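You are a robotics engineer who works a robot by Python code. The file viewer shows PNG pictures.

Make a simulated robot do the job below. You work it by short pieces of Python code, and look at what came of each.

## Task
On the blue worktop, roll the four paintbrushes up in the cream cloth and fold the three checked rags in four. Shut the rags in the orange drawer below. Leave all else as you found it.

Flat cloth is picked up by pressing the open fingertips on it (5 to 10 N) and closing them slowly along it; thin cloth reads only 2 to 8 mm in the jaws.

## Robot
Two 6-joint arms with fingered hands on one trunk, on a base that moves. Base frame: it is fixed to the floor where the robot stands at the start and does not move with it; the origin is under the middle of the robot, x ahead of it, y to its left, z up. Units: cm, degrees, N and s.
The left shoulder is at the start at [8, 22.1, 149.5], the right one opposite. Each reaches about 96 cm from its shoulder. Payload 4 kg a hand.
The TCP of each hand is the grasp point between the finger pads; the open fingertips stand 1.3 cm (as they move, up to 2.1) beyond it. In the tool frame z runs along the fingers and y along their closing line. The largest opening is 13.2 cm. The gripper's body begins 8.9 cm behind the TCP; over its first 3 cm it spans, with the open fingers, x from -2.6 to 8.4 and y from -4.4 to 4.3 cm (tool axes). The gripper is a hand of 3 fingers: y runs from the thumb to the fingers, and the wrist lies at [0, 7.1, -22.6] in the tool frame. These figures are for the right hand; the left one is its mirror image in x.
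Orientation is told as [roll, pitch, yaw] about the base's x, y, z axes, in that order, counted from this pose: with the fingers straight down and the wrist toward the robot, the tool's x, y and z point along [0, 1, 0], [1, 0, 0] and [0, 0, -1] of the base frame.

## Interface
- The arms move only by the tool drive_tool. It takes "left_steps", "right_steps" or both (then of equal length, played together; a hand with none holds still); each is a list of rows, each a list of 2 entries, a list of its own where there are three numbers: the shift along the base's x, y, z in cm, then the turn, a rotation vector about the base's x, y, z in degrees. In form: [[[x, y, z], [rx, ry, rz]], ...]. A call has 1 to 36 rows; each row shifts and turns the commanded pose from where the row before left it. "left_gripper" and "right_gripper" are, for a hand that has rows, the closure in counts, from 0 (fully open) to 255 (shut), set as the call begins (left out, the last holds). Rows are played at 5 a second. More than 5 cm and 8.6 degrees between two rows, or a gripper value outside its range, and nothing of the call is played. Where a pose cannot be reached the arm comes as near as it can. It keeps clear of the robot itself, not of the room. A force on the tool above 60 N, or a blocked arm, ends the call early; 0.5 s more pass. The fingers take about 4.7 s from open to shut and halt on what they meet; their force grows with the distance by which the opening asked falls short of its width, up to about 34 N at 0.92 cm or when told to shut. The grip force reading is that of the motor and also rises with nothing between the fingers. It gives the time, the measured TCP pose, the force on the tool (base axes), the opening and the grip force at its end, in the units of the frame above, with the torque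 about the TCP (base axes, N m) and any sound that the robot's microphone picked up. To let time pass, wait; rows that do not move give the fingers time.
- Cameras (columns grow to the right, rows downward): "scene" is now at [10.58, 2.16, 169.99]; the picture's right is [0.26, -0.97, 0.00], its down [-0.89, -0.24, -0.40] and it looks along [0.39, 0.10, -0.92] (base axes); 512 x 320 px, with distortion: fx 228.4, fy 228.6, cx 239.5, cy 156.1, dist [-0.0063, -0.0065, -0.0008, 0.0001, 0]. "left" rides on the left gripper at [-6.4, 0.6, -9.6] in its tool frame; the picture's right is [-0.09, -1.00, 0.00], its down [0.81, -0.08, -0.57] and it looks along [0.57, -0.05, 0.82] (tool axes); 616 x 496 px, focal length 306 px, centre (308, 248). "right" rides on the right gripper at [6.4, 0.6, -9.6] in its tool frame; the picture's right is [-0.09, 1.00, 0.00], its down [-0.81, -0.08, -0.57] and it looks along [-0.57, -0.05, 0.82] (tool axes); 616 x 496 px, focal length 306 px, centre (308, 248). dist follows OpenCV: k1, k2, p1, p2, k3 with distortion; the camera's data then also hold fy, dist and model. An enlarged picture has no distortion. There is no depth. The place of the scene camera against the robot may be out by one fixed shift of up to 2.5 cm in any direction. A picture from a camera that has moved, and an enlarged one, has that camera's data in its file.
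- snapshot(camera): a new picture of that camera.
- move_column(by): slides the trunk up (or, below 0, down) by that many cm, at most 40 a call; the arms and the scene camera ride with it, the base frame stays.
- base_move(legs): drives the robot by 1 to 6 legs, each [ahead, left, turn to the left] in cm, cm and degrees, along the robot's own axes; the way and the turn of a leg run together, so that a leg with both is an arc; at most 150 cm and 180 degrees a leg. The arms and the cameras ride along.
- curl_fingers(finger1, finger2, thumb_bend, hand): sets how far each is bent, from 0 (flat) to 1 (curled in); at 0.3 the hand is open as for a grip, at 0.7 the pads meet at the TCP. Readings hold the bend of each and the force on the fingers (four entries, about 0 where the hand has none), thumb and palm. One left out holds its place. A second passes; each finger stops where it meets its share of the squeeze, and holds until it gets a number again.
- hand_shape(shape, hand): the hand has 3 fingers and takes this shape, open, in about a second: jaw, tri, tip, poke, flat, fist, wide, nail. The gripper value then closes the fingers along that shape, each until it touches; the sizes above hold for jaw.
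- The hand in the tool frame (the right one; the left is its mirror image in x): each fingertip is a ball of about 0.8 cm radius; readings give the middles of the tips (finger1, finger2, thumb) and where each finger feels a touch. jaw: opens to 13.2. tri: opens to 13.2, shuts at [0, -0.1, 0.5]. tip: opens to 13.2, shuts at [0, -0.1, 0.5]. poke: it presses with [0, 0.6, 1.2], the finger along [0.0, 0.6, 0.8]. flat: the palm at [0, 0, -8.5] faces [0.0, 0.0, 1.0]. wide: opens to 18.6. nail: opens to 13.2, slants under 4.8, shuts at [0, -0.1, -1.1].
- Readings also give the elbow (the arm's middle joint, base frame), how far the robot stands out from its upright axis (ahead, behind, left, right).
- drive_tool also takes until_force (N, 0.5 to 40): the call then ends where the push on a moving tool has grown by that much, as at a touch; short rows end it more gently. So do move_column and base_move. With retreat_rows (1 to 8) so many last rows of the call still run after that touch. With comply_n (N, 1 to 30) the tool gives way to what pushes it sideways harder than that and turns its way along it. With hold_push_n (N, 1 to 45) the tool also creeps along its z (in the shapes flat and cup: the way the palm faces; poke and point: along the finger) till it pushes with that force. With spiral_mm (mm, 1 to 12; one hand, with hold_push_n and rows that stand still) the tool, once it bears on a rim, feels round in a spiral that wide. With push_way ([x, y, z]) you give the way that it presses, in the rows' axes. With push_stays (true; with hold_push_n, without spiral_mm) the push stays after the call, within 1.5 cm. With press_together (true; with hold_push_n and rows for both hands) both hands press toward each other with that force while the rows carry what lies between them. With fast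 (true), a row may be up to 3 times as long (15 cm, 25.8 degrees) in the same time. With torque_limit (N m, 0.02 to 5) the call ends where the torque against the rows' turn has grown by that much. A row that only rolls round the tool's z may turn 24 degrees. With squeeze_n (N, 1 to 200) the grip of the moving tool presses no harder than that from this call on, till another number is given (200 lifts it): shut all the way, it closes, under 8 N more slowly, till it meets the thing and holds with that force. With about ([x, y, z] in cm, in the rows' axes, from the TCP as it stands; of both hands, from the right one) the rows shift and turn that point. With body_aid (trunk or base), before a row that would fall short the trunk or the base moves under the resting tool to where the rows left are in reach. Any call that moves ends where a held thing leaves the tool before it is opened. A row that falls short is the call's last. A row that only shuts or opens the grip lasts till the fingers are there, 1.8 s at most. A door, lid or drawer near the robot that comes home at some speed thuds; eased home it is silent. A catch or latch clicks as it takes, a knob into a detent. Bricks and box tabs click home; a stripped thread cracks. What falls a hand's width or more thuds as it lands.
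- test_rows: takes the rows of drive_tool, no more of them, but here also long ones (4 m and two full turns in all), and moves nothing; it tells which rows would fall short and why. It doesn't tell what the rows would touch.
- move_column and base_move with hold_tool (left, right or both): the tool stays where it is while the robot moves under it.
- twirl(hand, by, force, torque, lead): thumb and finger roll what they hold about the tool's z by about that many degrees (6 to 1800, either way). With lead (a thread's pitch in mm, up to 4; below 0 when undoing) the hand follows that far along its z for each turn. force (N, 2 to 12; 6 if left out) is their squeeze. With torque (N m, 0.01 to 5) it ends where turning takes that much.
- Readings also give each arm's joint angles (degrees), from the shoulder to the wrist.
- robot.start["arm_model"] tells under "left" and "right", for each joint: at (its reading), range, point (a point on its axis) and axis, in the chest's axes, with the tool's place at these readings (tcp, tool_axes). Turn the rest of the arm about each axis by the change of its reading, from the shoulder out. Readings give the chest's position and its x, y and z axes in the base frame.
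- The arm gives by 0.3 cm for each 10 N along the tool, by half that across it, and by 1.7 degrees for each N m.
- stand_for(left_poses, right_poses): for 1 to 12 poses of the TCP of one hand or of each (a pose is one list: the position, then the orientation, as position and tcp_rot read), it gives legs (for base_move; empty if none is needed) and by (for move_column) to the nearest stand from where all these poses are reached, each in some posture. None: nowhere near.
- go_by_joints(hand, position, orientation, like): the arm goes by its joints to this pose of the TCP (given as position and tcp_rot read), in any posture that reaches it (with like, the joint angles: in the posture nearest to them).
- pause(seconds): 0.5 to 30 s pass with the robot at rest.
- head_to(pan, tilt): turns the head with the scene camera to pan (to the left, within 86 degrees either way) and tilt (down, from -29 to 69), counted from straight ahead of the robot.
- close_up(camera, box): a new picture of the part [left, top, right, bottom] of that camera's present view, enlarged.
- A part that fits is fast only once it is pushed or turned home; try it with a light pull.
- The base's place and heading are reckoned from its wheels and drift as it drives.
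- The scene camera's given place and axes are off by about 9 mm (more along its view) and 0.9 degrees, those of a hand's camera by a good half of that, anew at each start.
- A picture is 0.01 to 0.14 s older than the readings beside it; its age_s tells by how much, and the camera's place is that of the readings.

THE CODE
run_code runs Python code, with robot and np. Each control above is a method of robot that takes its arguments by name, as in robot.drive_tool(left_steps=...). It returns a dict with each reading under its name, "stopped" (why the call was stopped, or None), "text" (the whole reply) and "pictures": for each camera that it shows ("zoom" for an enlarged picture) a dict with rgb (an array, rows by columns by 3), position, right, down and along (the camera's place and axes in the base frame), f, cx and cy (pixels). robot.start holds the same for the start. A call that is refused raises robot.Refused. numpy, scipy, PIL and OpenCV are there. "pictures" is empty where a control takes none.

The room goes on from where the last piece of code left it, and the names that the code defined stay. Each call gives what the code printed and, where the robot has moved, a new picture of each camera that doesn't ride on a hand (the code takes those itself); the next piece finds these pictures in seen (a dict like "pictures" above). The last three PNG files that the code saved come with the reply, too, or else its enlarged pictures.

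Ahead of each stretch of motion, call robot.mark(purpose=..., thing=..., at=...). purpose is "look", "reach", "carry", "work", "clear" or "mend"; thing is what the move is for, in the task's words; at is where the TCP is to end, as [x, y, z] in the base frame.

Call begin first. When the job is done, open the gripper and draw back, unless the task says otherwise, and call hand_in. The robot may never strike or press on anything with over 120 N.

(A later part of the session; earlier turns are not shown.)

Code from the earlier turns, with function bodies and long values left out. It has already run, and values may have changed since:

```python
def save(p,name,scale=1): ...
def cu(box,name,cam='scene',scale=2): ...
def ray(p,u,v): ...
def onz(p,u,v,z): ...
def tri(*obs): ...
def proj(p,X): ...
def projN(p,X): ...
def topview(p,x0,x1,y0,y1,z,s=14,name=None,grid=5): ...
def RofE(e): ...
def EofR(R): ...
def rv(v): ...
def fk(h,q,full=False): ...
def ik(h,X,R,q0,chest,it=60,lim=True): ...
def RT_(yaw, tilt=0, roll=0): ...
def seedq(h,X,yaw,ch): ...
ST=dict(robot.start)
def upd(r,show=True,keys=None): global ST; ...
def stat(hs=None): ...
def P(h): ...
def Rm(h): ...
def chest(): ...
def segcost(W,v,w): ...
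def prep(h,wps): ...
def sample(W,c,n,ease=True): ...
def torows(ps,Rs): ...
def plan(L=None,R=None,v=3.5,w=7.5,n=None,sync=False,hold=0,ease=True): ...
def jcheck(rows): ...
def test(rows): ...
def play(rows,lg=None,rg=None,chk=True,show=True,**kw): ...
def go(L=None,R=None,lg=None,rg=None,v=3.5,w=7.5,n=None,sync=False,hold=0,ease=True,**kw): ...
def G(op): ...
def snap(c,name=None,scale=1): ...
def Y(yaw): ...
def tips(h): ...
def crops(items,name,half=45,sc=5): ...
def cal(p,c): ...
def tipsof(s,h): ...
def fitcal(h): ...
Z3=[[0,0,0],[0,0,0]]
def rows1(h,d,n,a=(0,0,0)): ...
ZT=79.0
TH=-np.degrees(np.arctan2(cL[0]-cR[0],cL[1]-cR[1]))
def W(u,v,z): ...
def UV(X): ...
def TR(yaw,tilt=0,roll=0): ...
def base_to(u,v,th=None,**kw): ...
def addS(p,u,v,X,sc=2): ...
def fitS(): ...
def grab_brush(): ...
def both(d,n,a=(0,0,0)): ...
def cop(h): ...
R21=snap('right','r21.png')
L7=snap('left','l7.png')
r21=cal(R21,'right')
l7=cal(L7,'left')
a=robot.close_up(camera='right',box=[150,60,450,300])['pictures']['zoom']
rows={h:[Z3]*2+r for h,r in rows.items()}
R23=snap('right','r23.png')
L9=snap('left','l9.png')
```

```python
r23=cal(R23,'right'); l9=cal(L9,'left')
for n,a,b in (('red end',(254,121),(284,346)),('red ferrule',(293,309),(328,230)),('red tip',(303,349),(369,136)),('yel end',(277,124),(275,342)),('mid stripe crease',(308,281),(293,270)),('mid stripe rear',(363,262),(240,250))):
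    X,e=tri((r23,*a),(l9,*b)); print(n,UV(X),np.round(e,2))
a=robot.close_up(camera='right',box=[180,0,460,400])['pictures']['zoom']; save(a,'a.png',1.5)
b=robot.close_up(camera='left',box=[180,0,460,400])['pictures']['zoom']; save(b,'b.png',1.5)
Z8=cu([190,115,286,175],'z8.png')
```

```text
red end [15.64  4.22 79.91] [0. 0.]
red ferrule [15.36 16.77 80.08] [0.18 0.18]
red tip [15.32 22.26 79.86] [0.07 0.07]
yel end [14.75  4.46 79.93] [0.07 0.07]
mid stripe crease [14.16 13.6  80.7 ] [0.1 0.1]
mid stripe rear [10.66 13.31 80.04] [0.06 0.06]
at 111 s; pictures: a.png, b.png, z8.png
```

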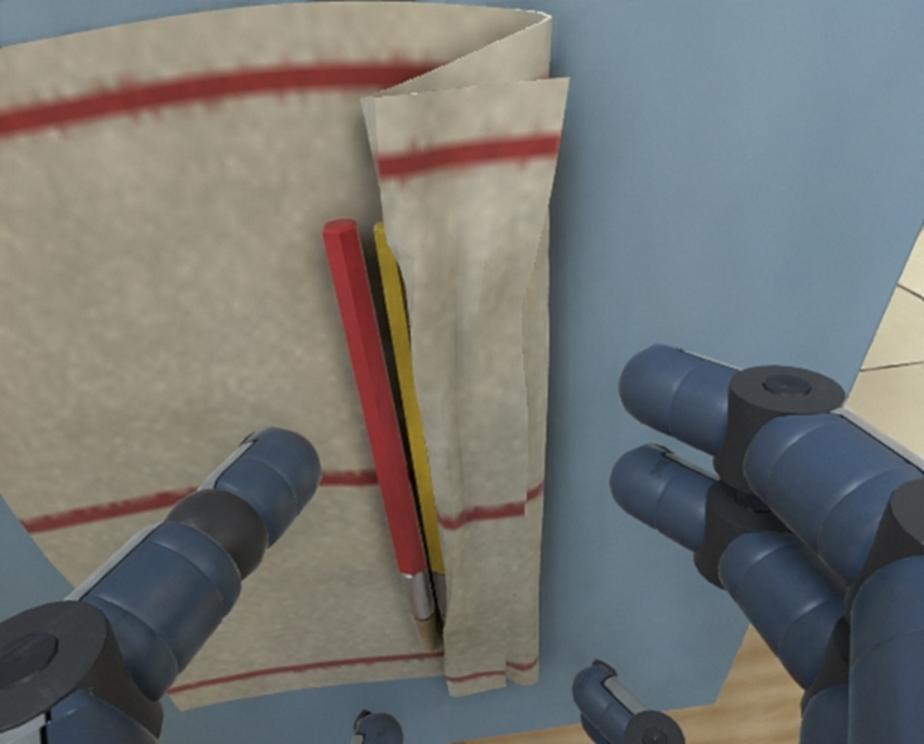

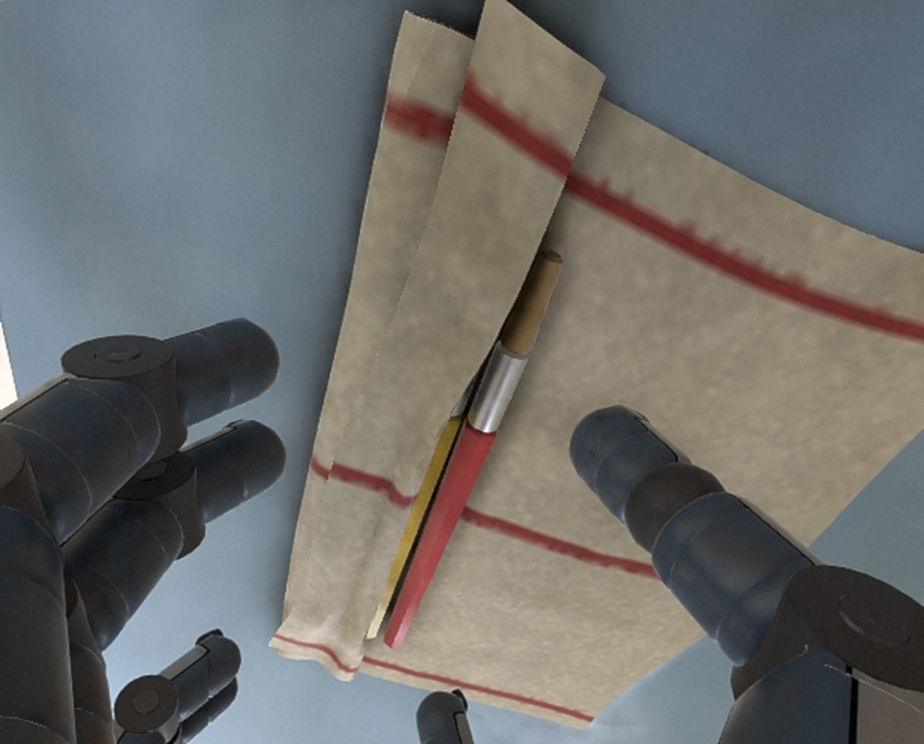

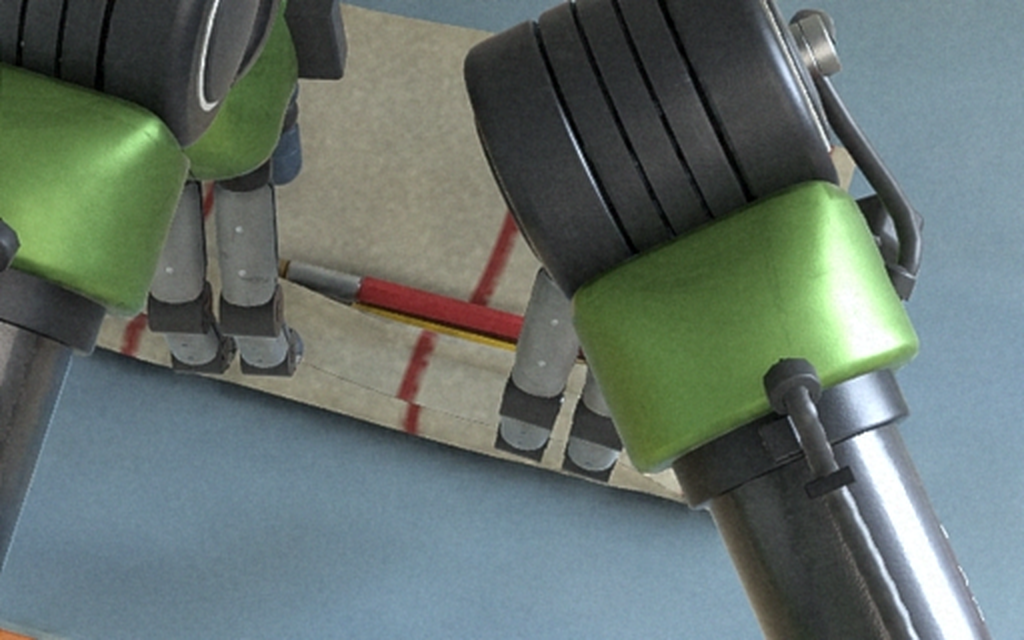

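```python
def at_thumb(h,X,R): return (np.array(X)-R@np.array([0,ST[h+'_fingertips'][2][1],.45]),R)
RL=TR(-170,10,-8); RR=TR(180,10,8)
robot.mark(purpose='work',thing='cream cloth',at=W(13.8,8.5,81.5).tolist())
rows=plan(L=[at_thumb('left',W(13.0,18.8,83.2),RL),at_thumb('left',W(12.4,18.6,82.2),RL)],R=[at_thumb('right',W(13.0,8.3,83.2),RR),at_thumb('right',W(12.4,8.4,82.2),RR)],v=1.5,sync=True)
jcheck(rows); play(rows,show=False)
play(both([0,0,-1.4],5),until_force=3)
print([UV(tips(h)[2]) for h in('left','right')])
R24=snap('right','r24.png'); L10=snap('left','l10.png')
```

```text
jc left 6 min [  -3.   -9.    0.  113.   -4.  -78. -166.] max [  -2.   -5.    0.  115.   -1.  -74. -165.] minabsJ6 74.0 err 0.0
  jc right 6 min [ -42.    6.    0.   96.  -19.  -78. -138.] max [ -40.   10.    0.   98.  -15.  -76. -134.] minabsJ6 76.0 err 0.0
  > left joints allow a turn about the tool's z of: [0.0, -70.0]
  > right joints allow a turn about the tool's z of: [60.0, -30.0]
t114.8 L p[52.76, 41.58, 82.37] r[5.8, -11.3, -175.3] F[-0.1, 0.0, 1.6] op5.98 gf0.0 ff[0.1, 0.1, 0.1, 0.0, 0.1, 0.0] q[-3, -10, 0, 114, -2, -74, -164]
t114.8 R p[51.75, 32.05, 82.25] r[-8.0, -9.7, 174.4] F[0.9, -1.0, 1.3] op6.03 gf0.1 ff[0.1, 0.0, 0.0, 0.1, 0.0, 0.1] q[-42, 6, 0, 97, -16, -75, -134]
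STOPPED: stopped in row 5 (left hand): the force on the tool changed by as much as was asked; the commanded pose now lies on the row's line, as far along as the tool got
  > left joints allow a turn about the tool's z of: [0.0, -80.0]
  > right joints allow a turn about the tool's z of: [70.0, -30.0]
  > stopped in row 5 (left hand): the force on the tool changed by as much as was asked; the commanded pose now lies on the row's line, as far along as the tool got
[array([12.42, 18.61, 81.23]), array([12.37,  8.46, 81.17])]
at 115 s; pictures: scene, r24.png, l10.png
```

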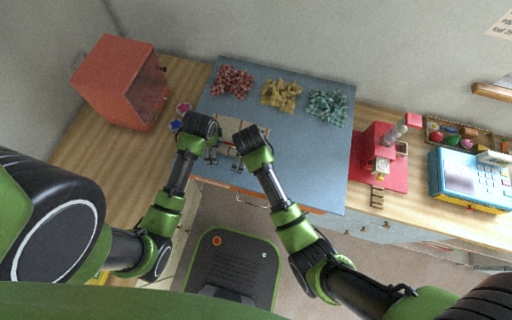

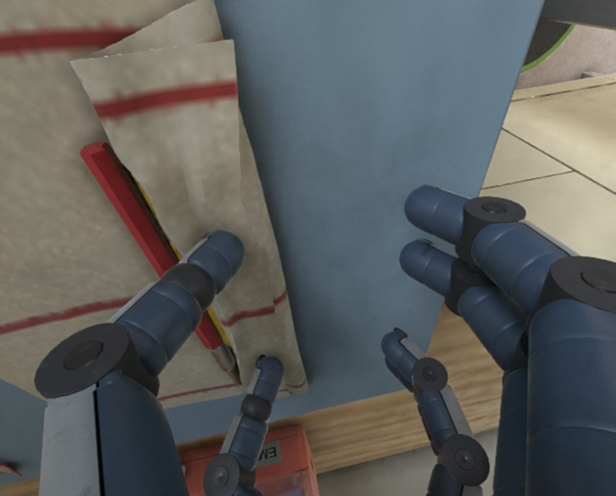

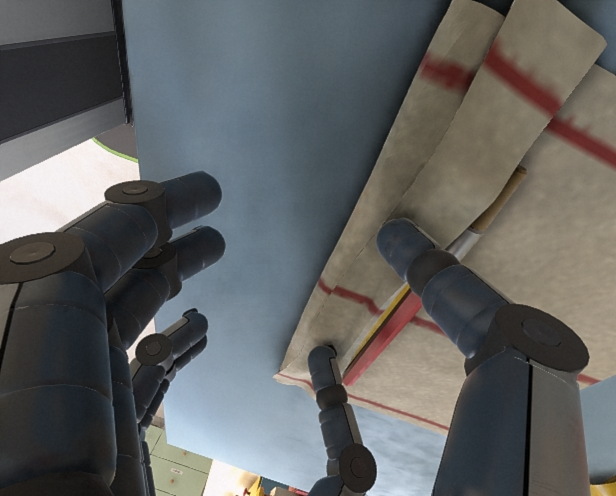

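```python
def D(u,v,z): return rv([0,0,TH])@np.array([u,v,z],float)
play(both(D(3.0,0,0),8),hold_push_n=2.5,push_way=[0,0,-1])
print([UV(tips(h)[2]) for h in('left','right')])
R25=snap('right','r25.png'); L11=snap('left','l11.png')
```

```text
t117.0 L p[55.66, 41.26, 82.1] r[5.8, -11.4, -175.3] F[-0.4, 0.1, 0.4] op6.01 gf0.2 ff[0.0, 0.0, 0.0, 0.0, 0.0, 0.0] q[-3, -5, 0, 109, -2, -74, -164]
t117.0 R p[54.68, 31.73, 81.88] r[-8.0, -9.7, 174.4] F[-0.9, -1.1, 1.0] op6.03 gf0.0 ff[0.0, 0.0, 0.0, 0.1, 0.1, 0.0] q[-39, 9, 0, 92, -15, -73, -136]
  > left joints allow a turn about the tool's z of: [0.0, -80.0]
  > right joints allow a turn about the tool's z of: [70.0, -30.0]
[array([15.34, 18.57, 80.95]), array([15.32,  8.42, 80.8 ])]
at 117 s; pictures: scene, r25.png, l11.png
```

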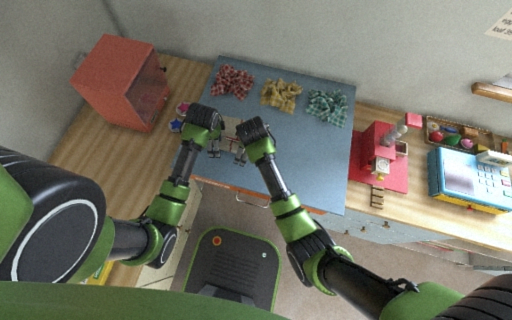

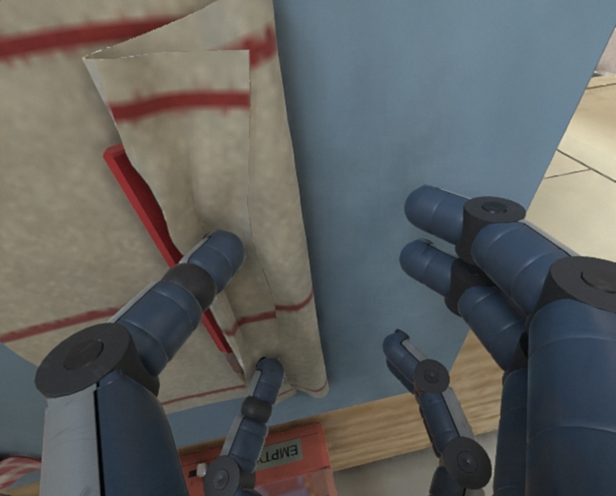

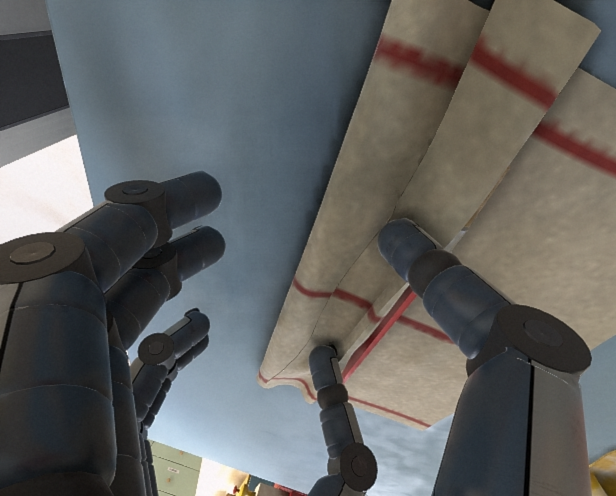

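```python
r25=cal(R25,'right'); l11=cal(L11,'left')
print('red',UV(onz(r25,114,150,79.9)),UV(onz(r25,222,345,79.9)),'rear',UV(tri((r25,313,295),(l11,294,281))[0]),'crease',UV(tri((r25,226,332),(l11,376,322))[0]))
tl=UV(tips('left')[2]); tr=UV(tips('right')[2])
rows=plan(L=[at_thumb('left',W(15.9,18.6,81.17),RL),at_thumb('left',W(19.0,18.6,81.17),RL)],R=[at_thumb('right',W(15.9,8.4,81.12),RR),at_thumb('right',W(19.0,8.4,81.12),RR)],v=.45,sync=True,ease=False)
play(rows)
print([UV(tips(h)[2]) for h in('left','right')])
R26=snap('right','r26.png'); L12=snap('left','l12.png')
```

```text
red [17.74  4.14 79.9 ] [17.83 16.21 79.9 ] rear [12.12 13.19 80.05] crease [16.73 13.41 80.97]
t119.4 L p[59.38, 40.97, 82.38] r[6.3, -11.4, -175.4] F[-0.4, 0.4, 0.7] op5.96 gf0.1 ff[0.1, 0.0, 0.0, 0.0, 0.2, 0.0] q[-2, 0, 0, 103, -1, -74, -165]
t119.4 R p[58.34, 31.33, 82.25] r[-8.0, -9.8, 174.5] F[-0.3, -0.8, 0.3] op6.03 gf0.0 ff[0.1, 0.0, 0.0, 0.1, 0.0, 0.0] q[-36, 13, 0, 87, -13, -72, -139]
  > left joints allow a turn about the tool's z of: [0.0, -80.0]
  > right joints allow a turn about the tool's z of: [80.0, -20.0]
[array([19.05, 18.53, 81.07]), array([18.99,  8.39, 81.17])]
at 120 s; pictures: scene, r26.png, l12.png
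```

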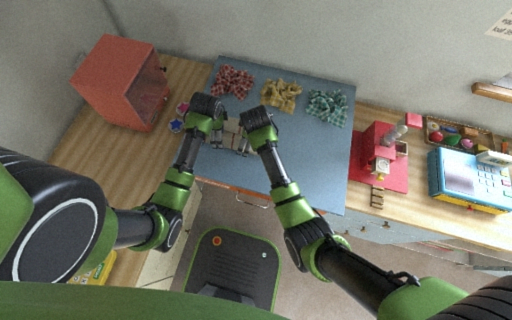

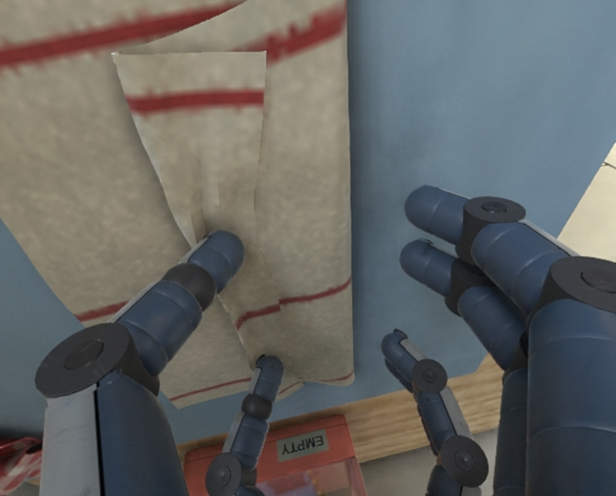

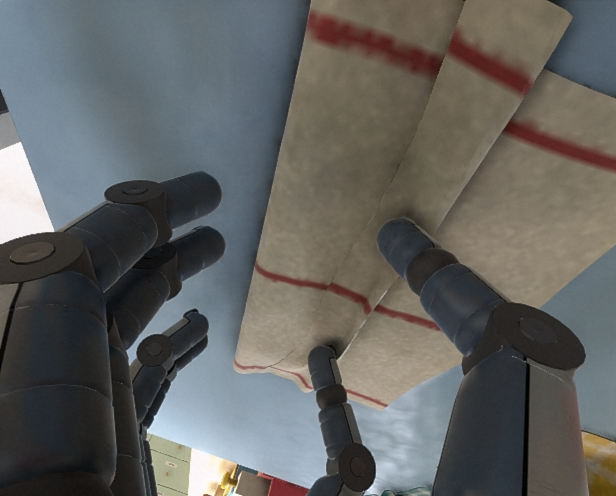

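```python
r26=cal(R26,'right'); l12=cal(L12,'left')
for n,a,b in (('rear',(352,280),(255,265)),('hem edge',(280,303),(329,288)),('crease',(236,326),(372,311)),('farR',None,(388,407))):
    if a: X,e=tri((r26,*a),(l12,*b)); print(n,UV(X),np.round(e,2))
    else: print(n,UV(onz(l12,*b,79.25)))
print('far mid',UV(onz(r26,77,319,79.25)),'far L',UV(onz(r26,177,408,79.25)))
def intool(p,u,v,h,x):
    o,d=ray(p,u,v); R=Rm(h); o=R.T@(o-P(h)); d=R.T@d; return o+d*(x-o[0])/d[0]
for n,u,v,x in (('th tip',268,368,0),('th j1',256,406,0),('th j2',223,475,.9),('f tip',396,345,1.2),('f j1',429,375,2.1),('f j2',463,461,2.1)): print(n,intool(r26,u,v,'left',x))
for n,u,v,x in (('th j1',192,285,0),('th j2',83,357,1.0),('f j1',495,209,2.1),('f j2',600,278,2.2)): print('own',n,intool(r26,u,v,'right',x))
for n,u,v,x in (('shut th j1',270,275,0),('th j2',177,321,1.0),('f j1',390,209,2.1),('f j2',488,268,2.2)):
    c=cal(R26,'right'); print('own shut',n,intool(c,u,v,'right',x))
a=robot.close_up(camera='left',box=[200,300,400,440])['pictures']['zoom']; save(a,'a.png',1.5)
```

```text
rear [13.56 13.07 80.07] [0.05 0.05]
hem edge [17.63 13.52 80.22] [0. 0.]
crease [20.03 13.74 80.9 ] [0.03 0.03]
farR [26.73  1.28 79.25]
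far mid [27.9  12.58 79.25] far L [27.7  25.25 79.25]
th tip [ 0.   -4.16  0.54]
th j1 [ 0.   -4.78 -1.56]
th j2 [ 0.9  -5.91 -4.8 ]
f tip [1.2  3.75 0.6 ]
f j1 [ 2.1   4.95 -1.33]
f j2 [ 2.1   5.4  -4.73]
own th j1 [-0.   -4.71 -1.42]
own th j2 [ 1.   -5.94 -4.87]
own f j1 [ 2.1   4.84 -1.57]
own f j2 [ 2.2   5.31 -4.7 ]
own shut shut th j1 [ 0.   -2.01 -1.21]
own shut th j2 [ 1.   -3.99 -3.95]
own shut f j1 [ 2.1   2.   -1.05]
own shut f j2 [ 2.2   3.41 -4.16]
at 120 s; pictures: a.png
```

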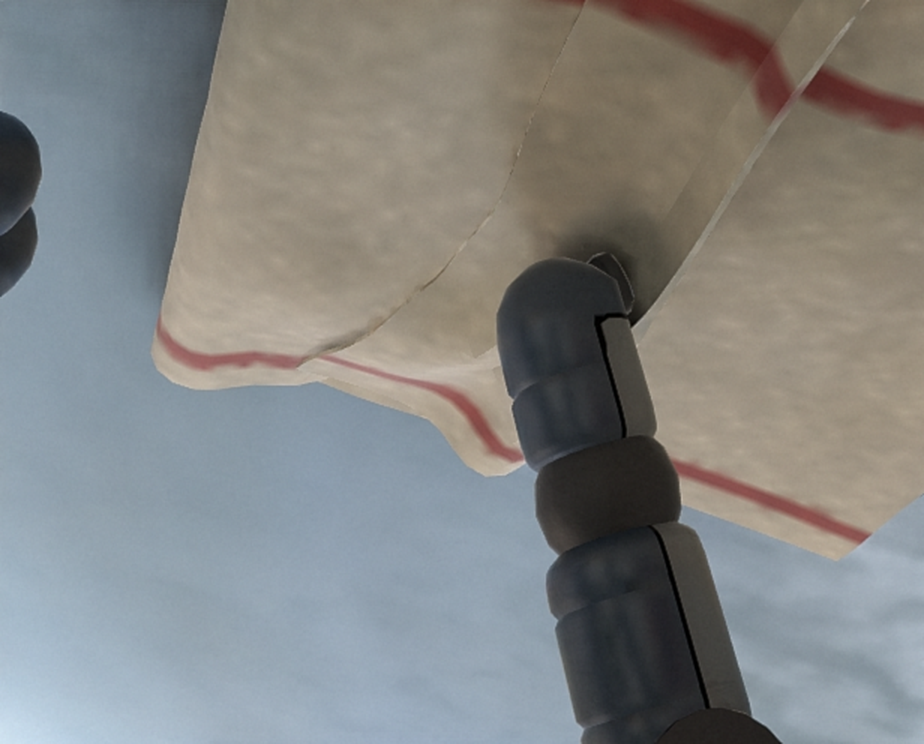

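```python
a=robot.close_up(camera='left',box=[240,220,440,380])['pictures']['zoom']; save(a,'a.png',1.5)
b=robot.close_up(camera='right',box=[180,240,380,400])['pictures']['zoom']; save(b,'b.png',1.5)
Z9=cu([190,115,286,175],'z9.png')
```

```text
at 120 s; pictures: a.png, b.png, z9.png
```

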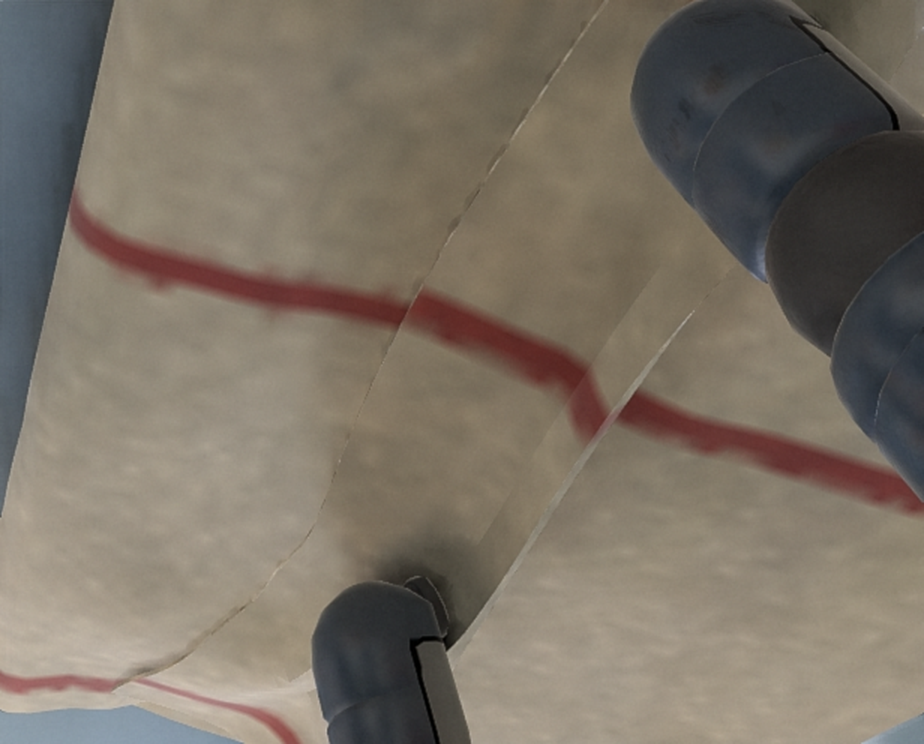

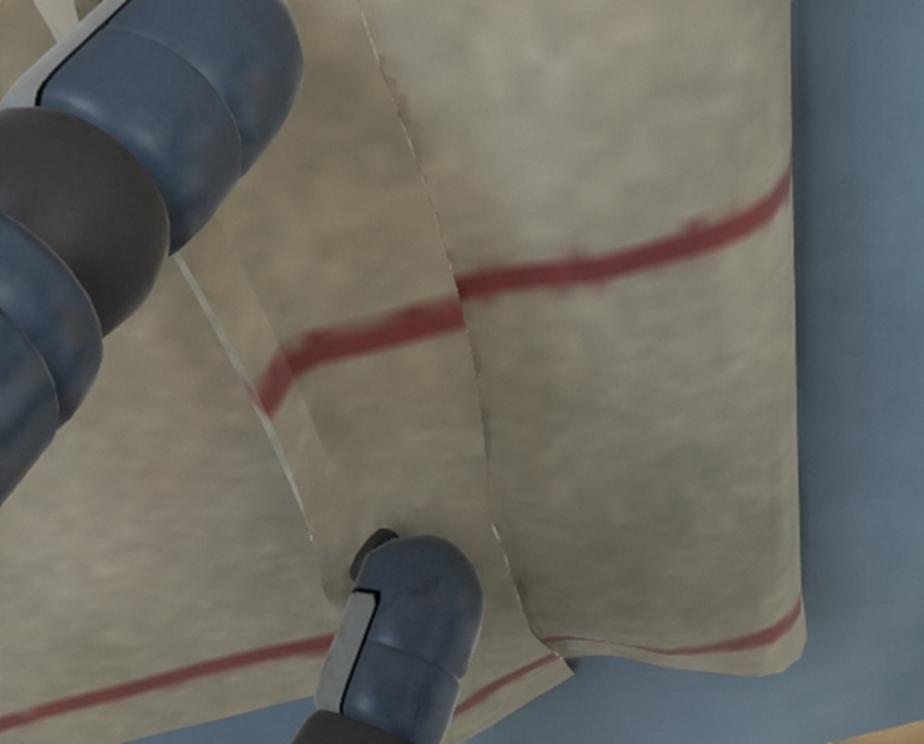

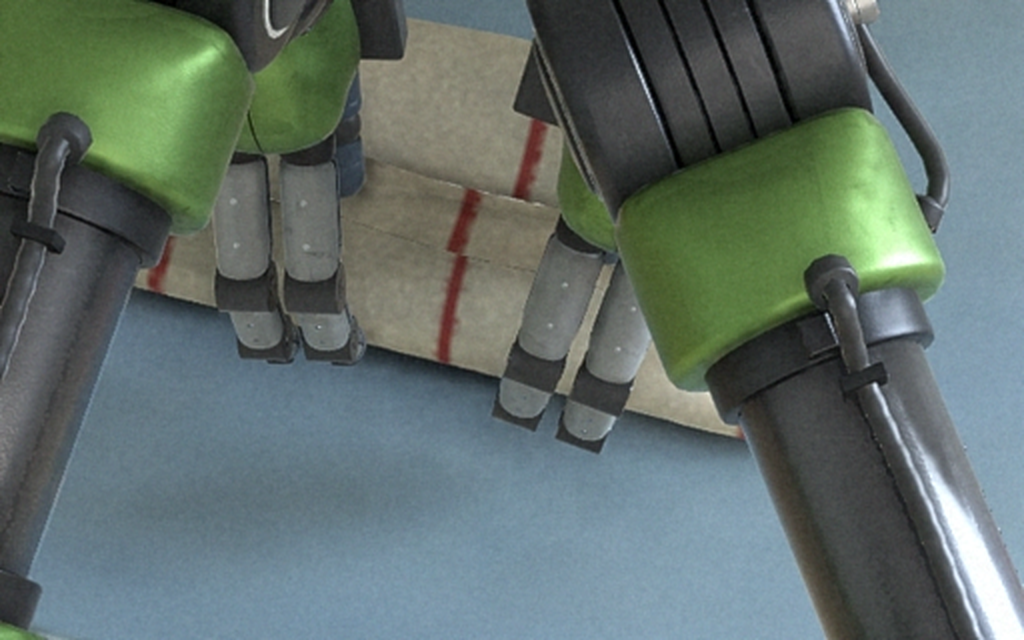

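```python
RL=TR(-170,1.5,-6); RR=TR(180,1.5,6)
rows=plan(L=[(P('left')+D(.8,0,.5),None),(W(16.8,18.3,82.4),RL),(W(16.8,18.3,81.6),RL)],R=[(P('right')+D(.8,0,.5),None),(W(16.8,8.3,82.4),RR),(W(16.8,8.3,81.6),RR)],v=.8,w=4,sync=True)
jcheck(rows); play(rows,lg=G(7.4),rg=G(7.4),show=False)
play(both([0,0,-.95],4),until_force=3)
print([[UV(t) for t in tips(h)] for h in('left','right')])
R27=snap('right','r27.png'); L13=snap('left','l13.png')
```

```text
jc left 7 min [  -3.   -3.    0.  102.   -4.  -75. -165.] max [  -2.    2.    0.  105.   -1.  -64. -164.] minabsJ6 64.0 err 0.0
  jc right 7 min [ -38.   12.    0.   85.  -21.  -72. -139.] max [ -36.   15.    0.   87.  -13.  -65. -136.] minabsJ6 65.0 err 0.0
  > left joints allow a turn about the tool's z of: [0.0, -90.0]
  > right joints allow a turn about the tool's z of: [50.0, -20.0]
t122.7 L p[60.78, 41.13, 80.68] r[5.5, -2.3, -175.7] F[0.1, -0.4, 1.4] op7.43 gf0.1 ff[0.1, 0.0, 0.1, 0.0, 0.8, 0.0] q[-4, -3, 0, 103, -4, -62, -164]
t122.7 R p[59.87, 31.13, 80.64] r[-6.2, -1.9, 174.7] F[0.3, -0.6, 1.0] op7.32 gf0.1 ff[0.0, 0.1, 0.0, 0.1, 0.1, 0.1] q[-38, 12, 0, 85, -21, -64, -136]
  > left joints allow a turn about the tool's z of: [0.0, -100.0]
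  > right joints allow a turn about the tool's z of: [50.0, -20.0]
[[array([12.15, 18.69, 80.28]), array([12.52, 16.24, 80.37]), array([21.32, 19.  , 79.96])], [array([12.38,  7.13, 80.17]), array([12.22,  9.44, 80.42]), array([21.44,  8.4 , 80.06])]]
at 123 s; pictures: scene, r27.png, l13.png
```

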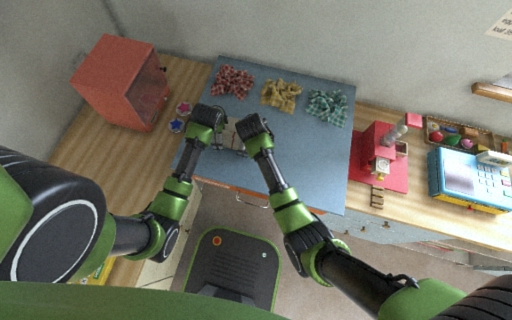

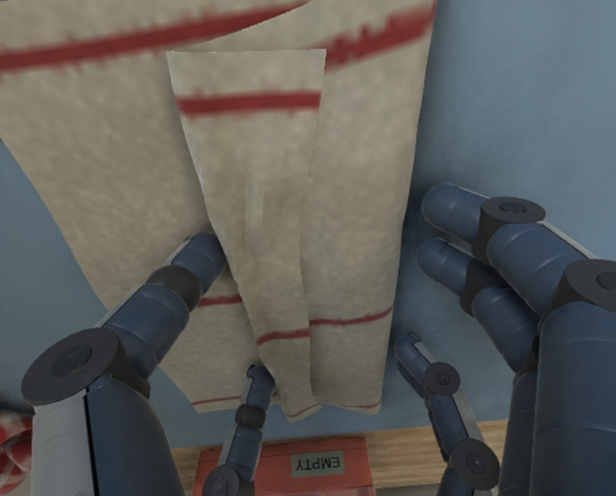

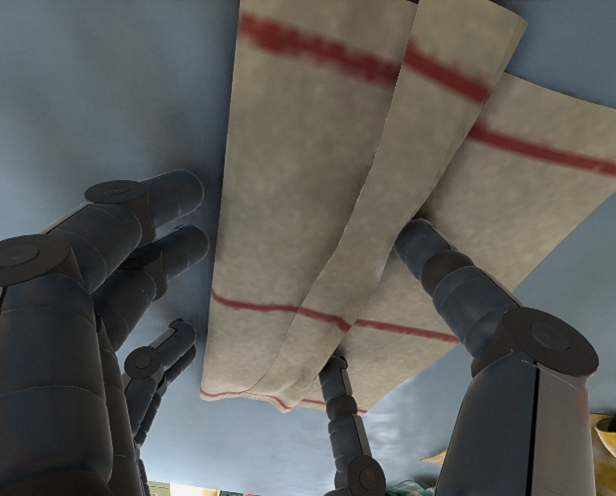

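```python
RL=TR(-170,0.0,-6); RR=TR(180,0.3,6)
rows=plan(L=[(W(16.6,18.3,80.75),RL),(W(15.6,18.3,80.72),RL)],R=[(W(16.6,8.3,80.72),RR),(W(15.6,8.3,80.72),RR)],n=6,v=.3,sync=True,ease=False)
play(rows,lg=G(4.3),rg=G(4.3),squeeze_n=10)
print([[UV(t) for t in tips(h)] for h in('left','right')])
R28=snap('right','r28.png'); L14=snap('left','l14.png')
```

```text
t124.4 L p[59.64, 41.27, 80.7] r[6.0, -1.2, -175.7] F[-0.1, -0.1, 0.8] op3.25 gf1.7 ff[0.1, 0.0, 0.1, 0.0, 0.5, 0.1] q[-4, -6, 0, 106, -4, -61, -164]
t124.4 R p[58.66, 31.32, 80.74] r[-6.1, -0.4, 174.2] F[0.8, -0.2, 0.6] op3.23 gf1.1 ff[0.1, 0.0, 0.1, 0.1, 0.3, 0.0] q[-40, 10, 0, 88, -23, -64, -133]
  > left joints allow a turn about the tool's z of: [0.0, -100.0]
  > right joints allow a turn about the tool's z of: [50.0, -30.0]
[[array([13.13, 19.07, 80.09]), array([13.48, 16.6 , 80.37]), array([17.84, 18.66, 80.33])], [array([13.25,  7.22, 80.2 ]), array([13.32,  9.62, 80.41]), array([17.83,  8.41, 80.41])]]
at 125 s; pictures: scene, r28.png, l14.png
```

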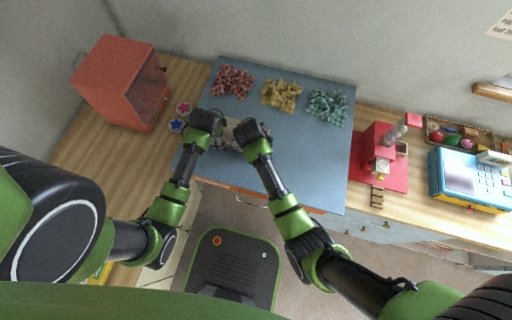

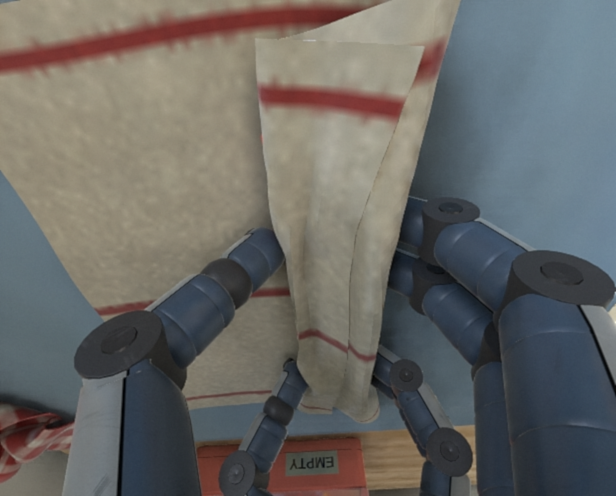

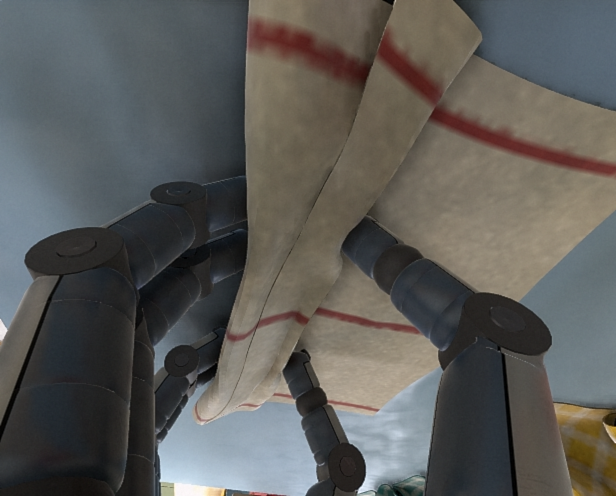

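```python
rows=plan(L=[(W(15.6,18.3,80.58),TR(-170,1.5,-6))],R=[(W(15.6,8.3,80.52),TR(180,1.5,6))],n=2,sync=True,ease=False)
play(rows,show=False)
play({'left':[Z3]*6,'right':[Z3]*6},lg=255,rg=255,squeeze_n=7,chk=False)
print([[UV(t) for t in tips(h)] for h in('left','right')])
R29=snap('right','r29.png'); L15=snap('left','l15.png')
```

```text
> left joints allow a turn about the tool's z of: [0.0, -100.0]
  > right joints allow a turn about the tool's z of: [50.0, -30.0]
t127.7 L p[59.57, 41.2, 80.67] r[5.6, -2.5, -175.8] F[-0.4, 0.0, 2.9] op2.97 gf4.6 ff[0.0, 0.6, 0.1, 0.1, 3.5, 0.1] q[-4, -5, 0, 105, -4, -62, -164]
t127.7 R p[58.63, 31.28, 80.64] r[-5.8, -1.3, 174.2] F[0.3, 0.3, 3.7] op2.83 gf5.1 ff[1.2, 0.5, 0.1, 0.1, 4.3, 0.0] q[-40, 10, 0, 87, -22, -65, -134]
  > left joints allow a turn about the tool's z of: [0.0, -100.0]
  > right joints allow a turn about the tool's z of: [50.0, -30.0]
[[array([13.24, 19.05, 80.17]), array([13.49, 16.61, 80.36]), array([17.79, 18.56, 80.37])], [array([13.35,  7.16, 80.07]), array([13.48,  9.56, 80.35]), array([17.64,  8.26, 80.29])]]
at 128 s; pictures: scene, r29.png, l15.png
```

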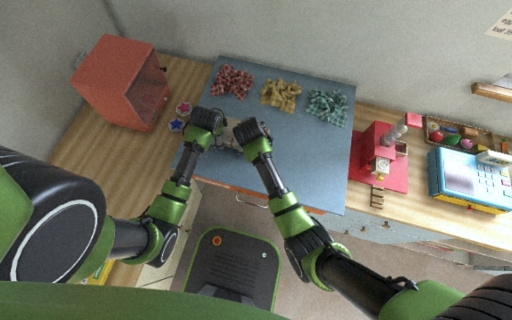

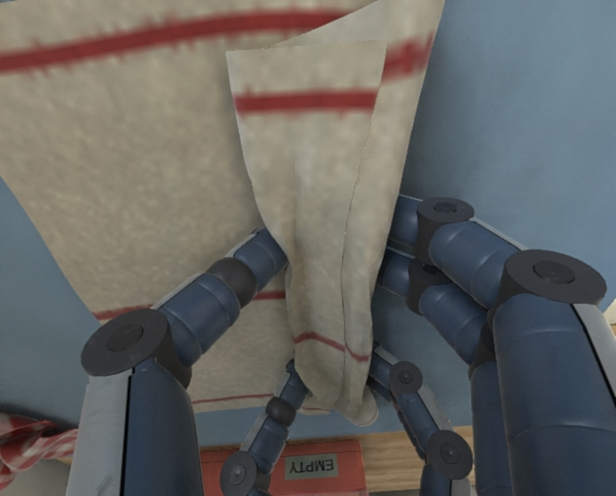

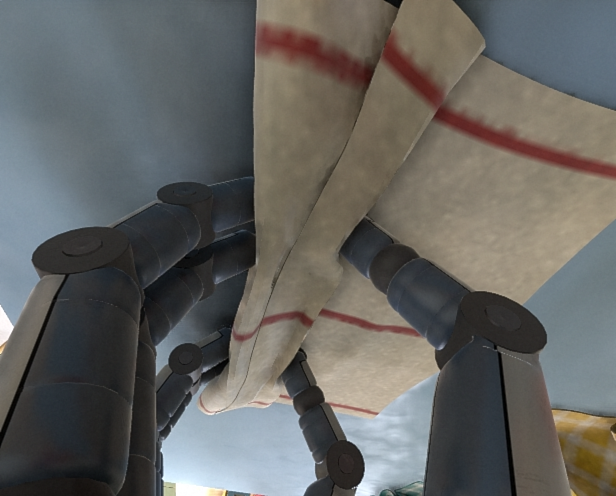

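```python
r29=cal(R29,'right'); l15=cal(L15,'left')
def onv(p,u,v,vv):
    o,d=ray(p,u,v); o2=UV(o); d2=rv([0,0,-TH])@d; return o2+d2*(vv-o2[1])/d2[1]
print(UV(tri((r29,346,348),(l15,260,323))[0]))
print('R',[onv(r29,u,v,13.4) for u,v in [(295,338),(303,336),(311,335),(330,340),(346,348),(358,357),(368,358)]])
print('L',[onv(l15,u,v,13.5) for u,v in [(307,322),(297,315),(278,317),(260,323),(243,337),(231,335)]])
print('far',UV(onz(r29,95,315,79.25)),UV(onz(l15,376,416,79.25)),UV(onz(r29,190,412,79.25)))
a=robot.close_up(camera='left',box=[180,280,380,440])['pictures']['zoom']; save(a,'a.png',1.5)
b=robot.close_up(camera='right',box=[230,280,430,440])['pictures']['zoom']; save(b,'b.png',1.5)
Z10=cu([190,115,286,175],'z10.png')
```

```text
[15.02 13.62 81.58]
R [array([17.41, 13.4 , 80.96]), array([17.02, 13.4 , 80.89]), array([16.64, 13.4 , 80.87]), array([15.76, 13.4 , 81.23]), array([15.07, 13.4 , 81.71]), array([14.6, 13.4, 82.2]), array([14.18, 13.4 , 82.28])]
L [array([17.16, 13.5 , 80.9 ]), array([16.64, 13.5 , 80.63]), array([15.75, 13.5 , 80.97]), array([14.99, 13.5 , 81.5 ]), array([14.41, 13.5 , 82.36]), array([13.9 , 13.5 , 82.38])]
far [27.53 12.39 79.25] [26.36  0.89 79.25] [27.13 25.01 79.25]
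at 132 s; pictures: a.png, b.png, z10.png
```

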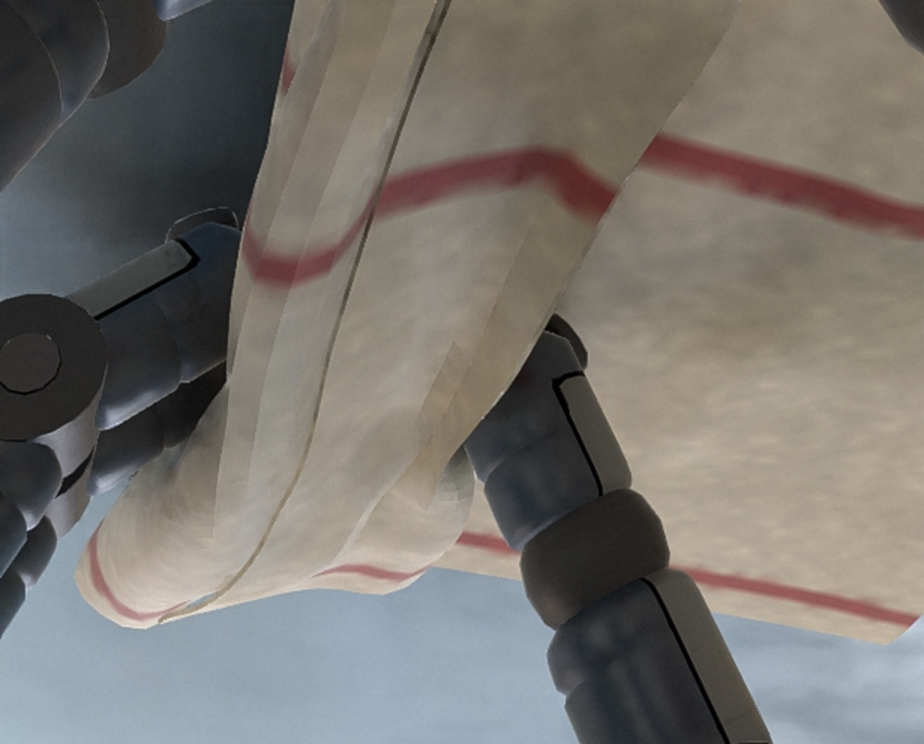

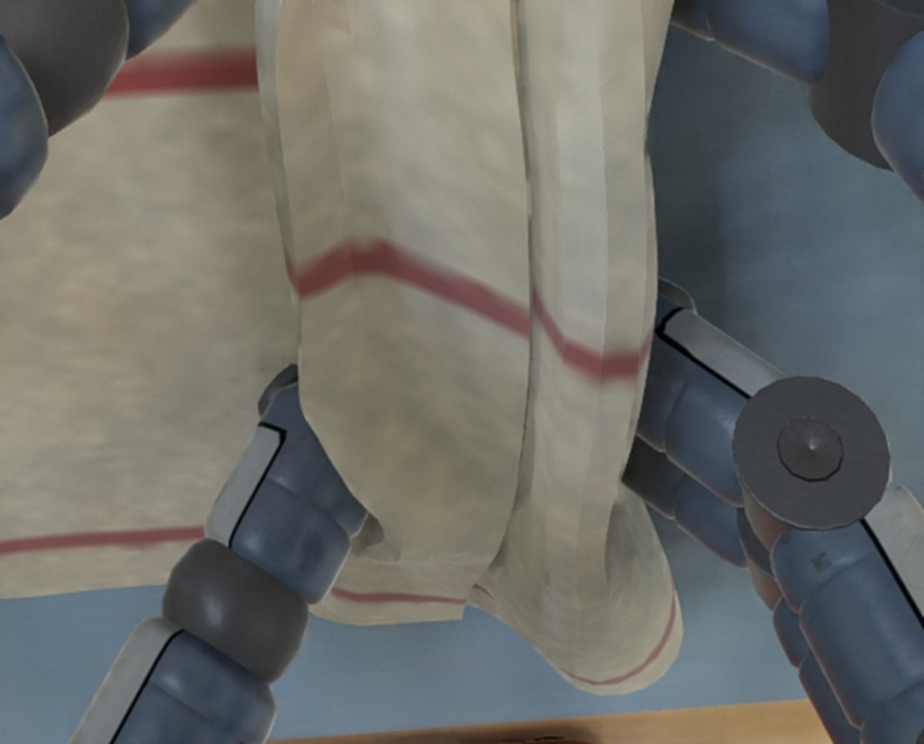

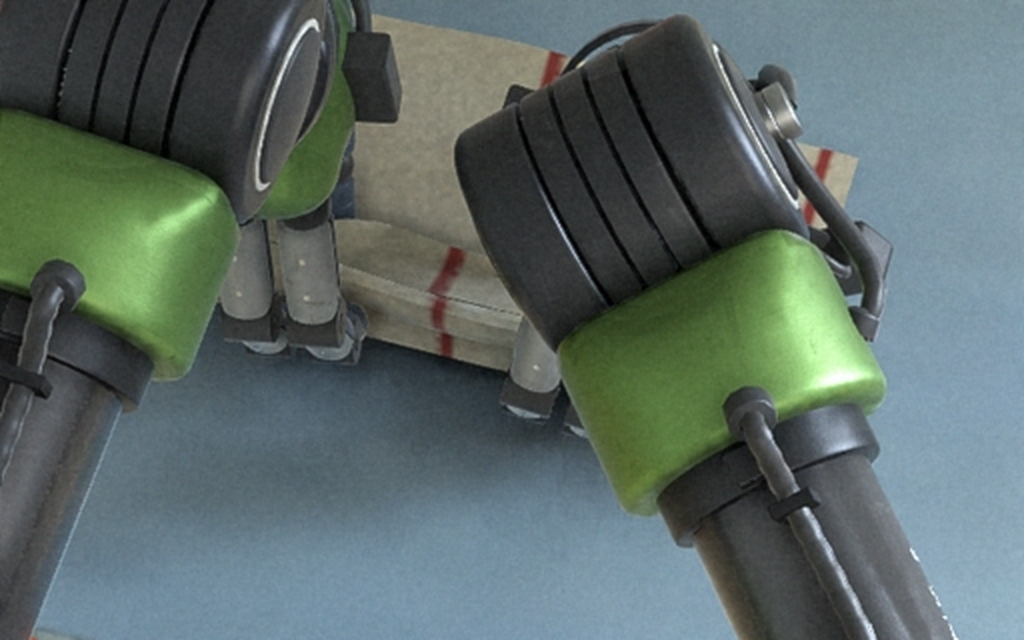

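```python
YL,RLr=-170,-6; YR,RRr=180,6
def RH(h,t): return TR(YL,t,RLr) if h=='left' else TR(YR,t,RRr)
def thumb_wp(h,u,z,t,v=None):
    tip=np.array(ST[h+'_fingertips'][2]); tip=np.array([0,tip[1],.45]); R=RH(h,t)
    vv=UV(P(h)+Rm(h)@tip)[1] if v is None else v
    return (W(u,vv,z)-R@tip,R)
rows=plan(L=[thumb_wp('left',16.8,80.1,12),thumb_wp('left',14.8,80.1,30)],R=[thumb_wp('right',16.7,80.1,12),thumb_wp('right',14.7,80.1,30)],v=.7,w=4,sync=True)
jcheck(rows); play(rows)
print([[UV(t) for t in tips(h)] for h in('left','right')])
R30=snap('right','r30.png'); L16=snap('left','l16.png')
```

```text
jc left 10 min [  -3.   -4.    0.   90.   -4.  -90. -166.] max [  -3.   10.    0.  104.   -2.  -64. -165.] minabsJ6 64.0 err 0.0
  jc right 10 min [ -39.   11.    0.   71.  -21.  -83. -143.] max [ -33.   23.    0.   86.   -2.  -66. -135.] minabsJ6 66.0 err 0.0
t134.1 L p[57.18, 41.46, 81.51] r[0.1, -30.5, -173.8] F[0.2, 0.2, 0.9] op1.43 gf5.3 ff[0.1, 0.1, 0.0, 0.0, 0.7, 0.0] q[-3, 9, 0, 91, -2, -90, -166]
t134.1 R p[56.2, 31.56, 81.4] r[-5.9, -30.0, 174.4] F[1.1, -1.4, 0.0] op1.81 gf3.7 ff[0.0, 0.0, 0.1, 0.0, 0.4, 0.0] q[-33, 22, 0, 72, -2, -83, -143]
  > left joints allow a turn about the tool's z of: [0.0, -70.0]
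  > right joints allow a turn about the tool's z of: [50.0, -20.0]
[[array([11.8 , 19.22, 81.72]), array([12.13, 16.81, 81.83]), array([14.09, 18.51, 80.79])], [array([11.4 ,  7.12, 81.63]), array([11.66,  9.49, 81.99]), array([14.22,  8.39, 80.36])]]
at 134 s; pictures: scene, r30.png, l16.png
```

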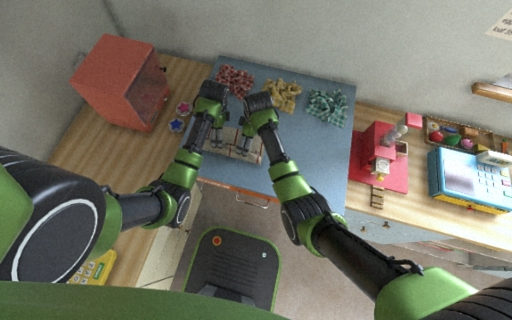

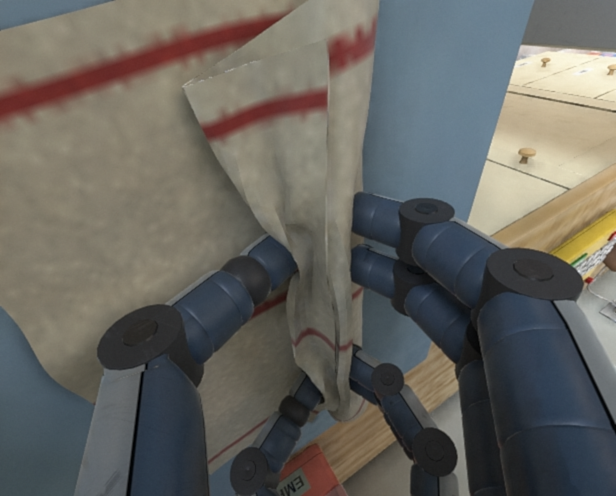

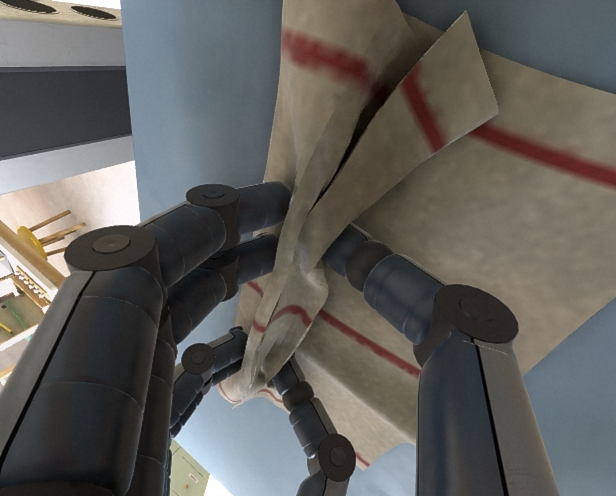

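```python
r30=cal(R30,'right'); l16=cal(L16,'left')
a=robot.close_up(camera='left',box=[180,250,400,426])['pictures']['zoom']; save(a,'a.png',1.5)
b=robot.close_up(camera='right',box=[220,260,440,436])['pictures']['zoom']; save(b,'b.png',1.5)
Z11=cu([190,115,286,175],'z11.png')
print('R',[onv(r30,u,v,13.4) for u,v in [(295,345),(311,333),(337,349),(350,347),(361,294),(285,297)]])
print('L',[onv(l16,u,v,13.5) for u,v in [(308,324),(290,308),(270,322),(260,329),(247,282),(322,313)]])
print(ST.get('left_touch'),ST.get('right_touch'))
```

```text
R [array([15.09, 13.4 , 81.2 ]), array([14.14, 13.4 , 81.07]), array([13.59, 13.4 , 82.46]), array([13.04, 13.4 , 82.71]), array([10.72, 13.4 , 80.55]), array([14.14, 13.4 , 78.37])]
L [array([14.78, 13.5 , 80.98]), array([13.61, 13.5 , 80.84]), array([13.37, 13.5 , 82.14]), array([13.26, 13.5 , 82.73]), array([11.09, 13.5 , 81.08]), array([14.98, 13.5 , 79.94])]
[None, None, [-0.46, -1.27, 1.3]] [None, None, [0.1, -1.19, 1.09]]
at 139 s; pictures: a.png, b.png, z11.png
```

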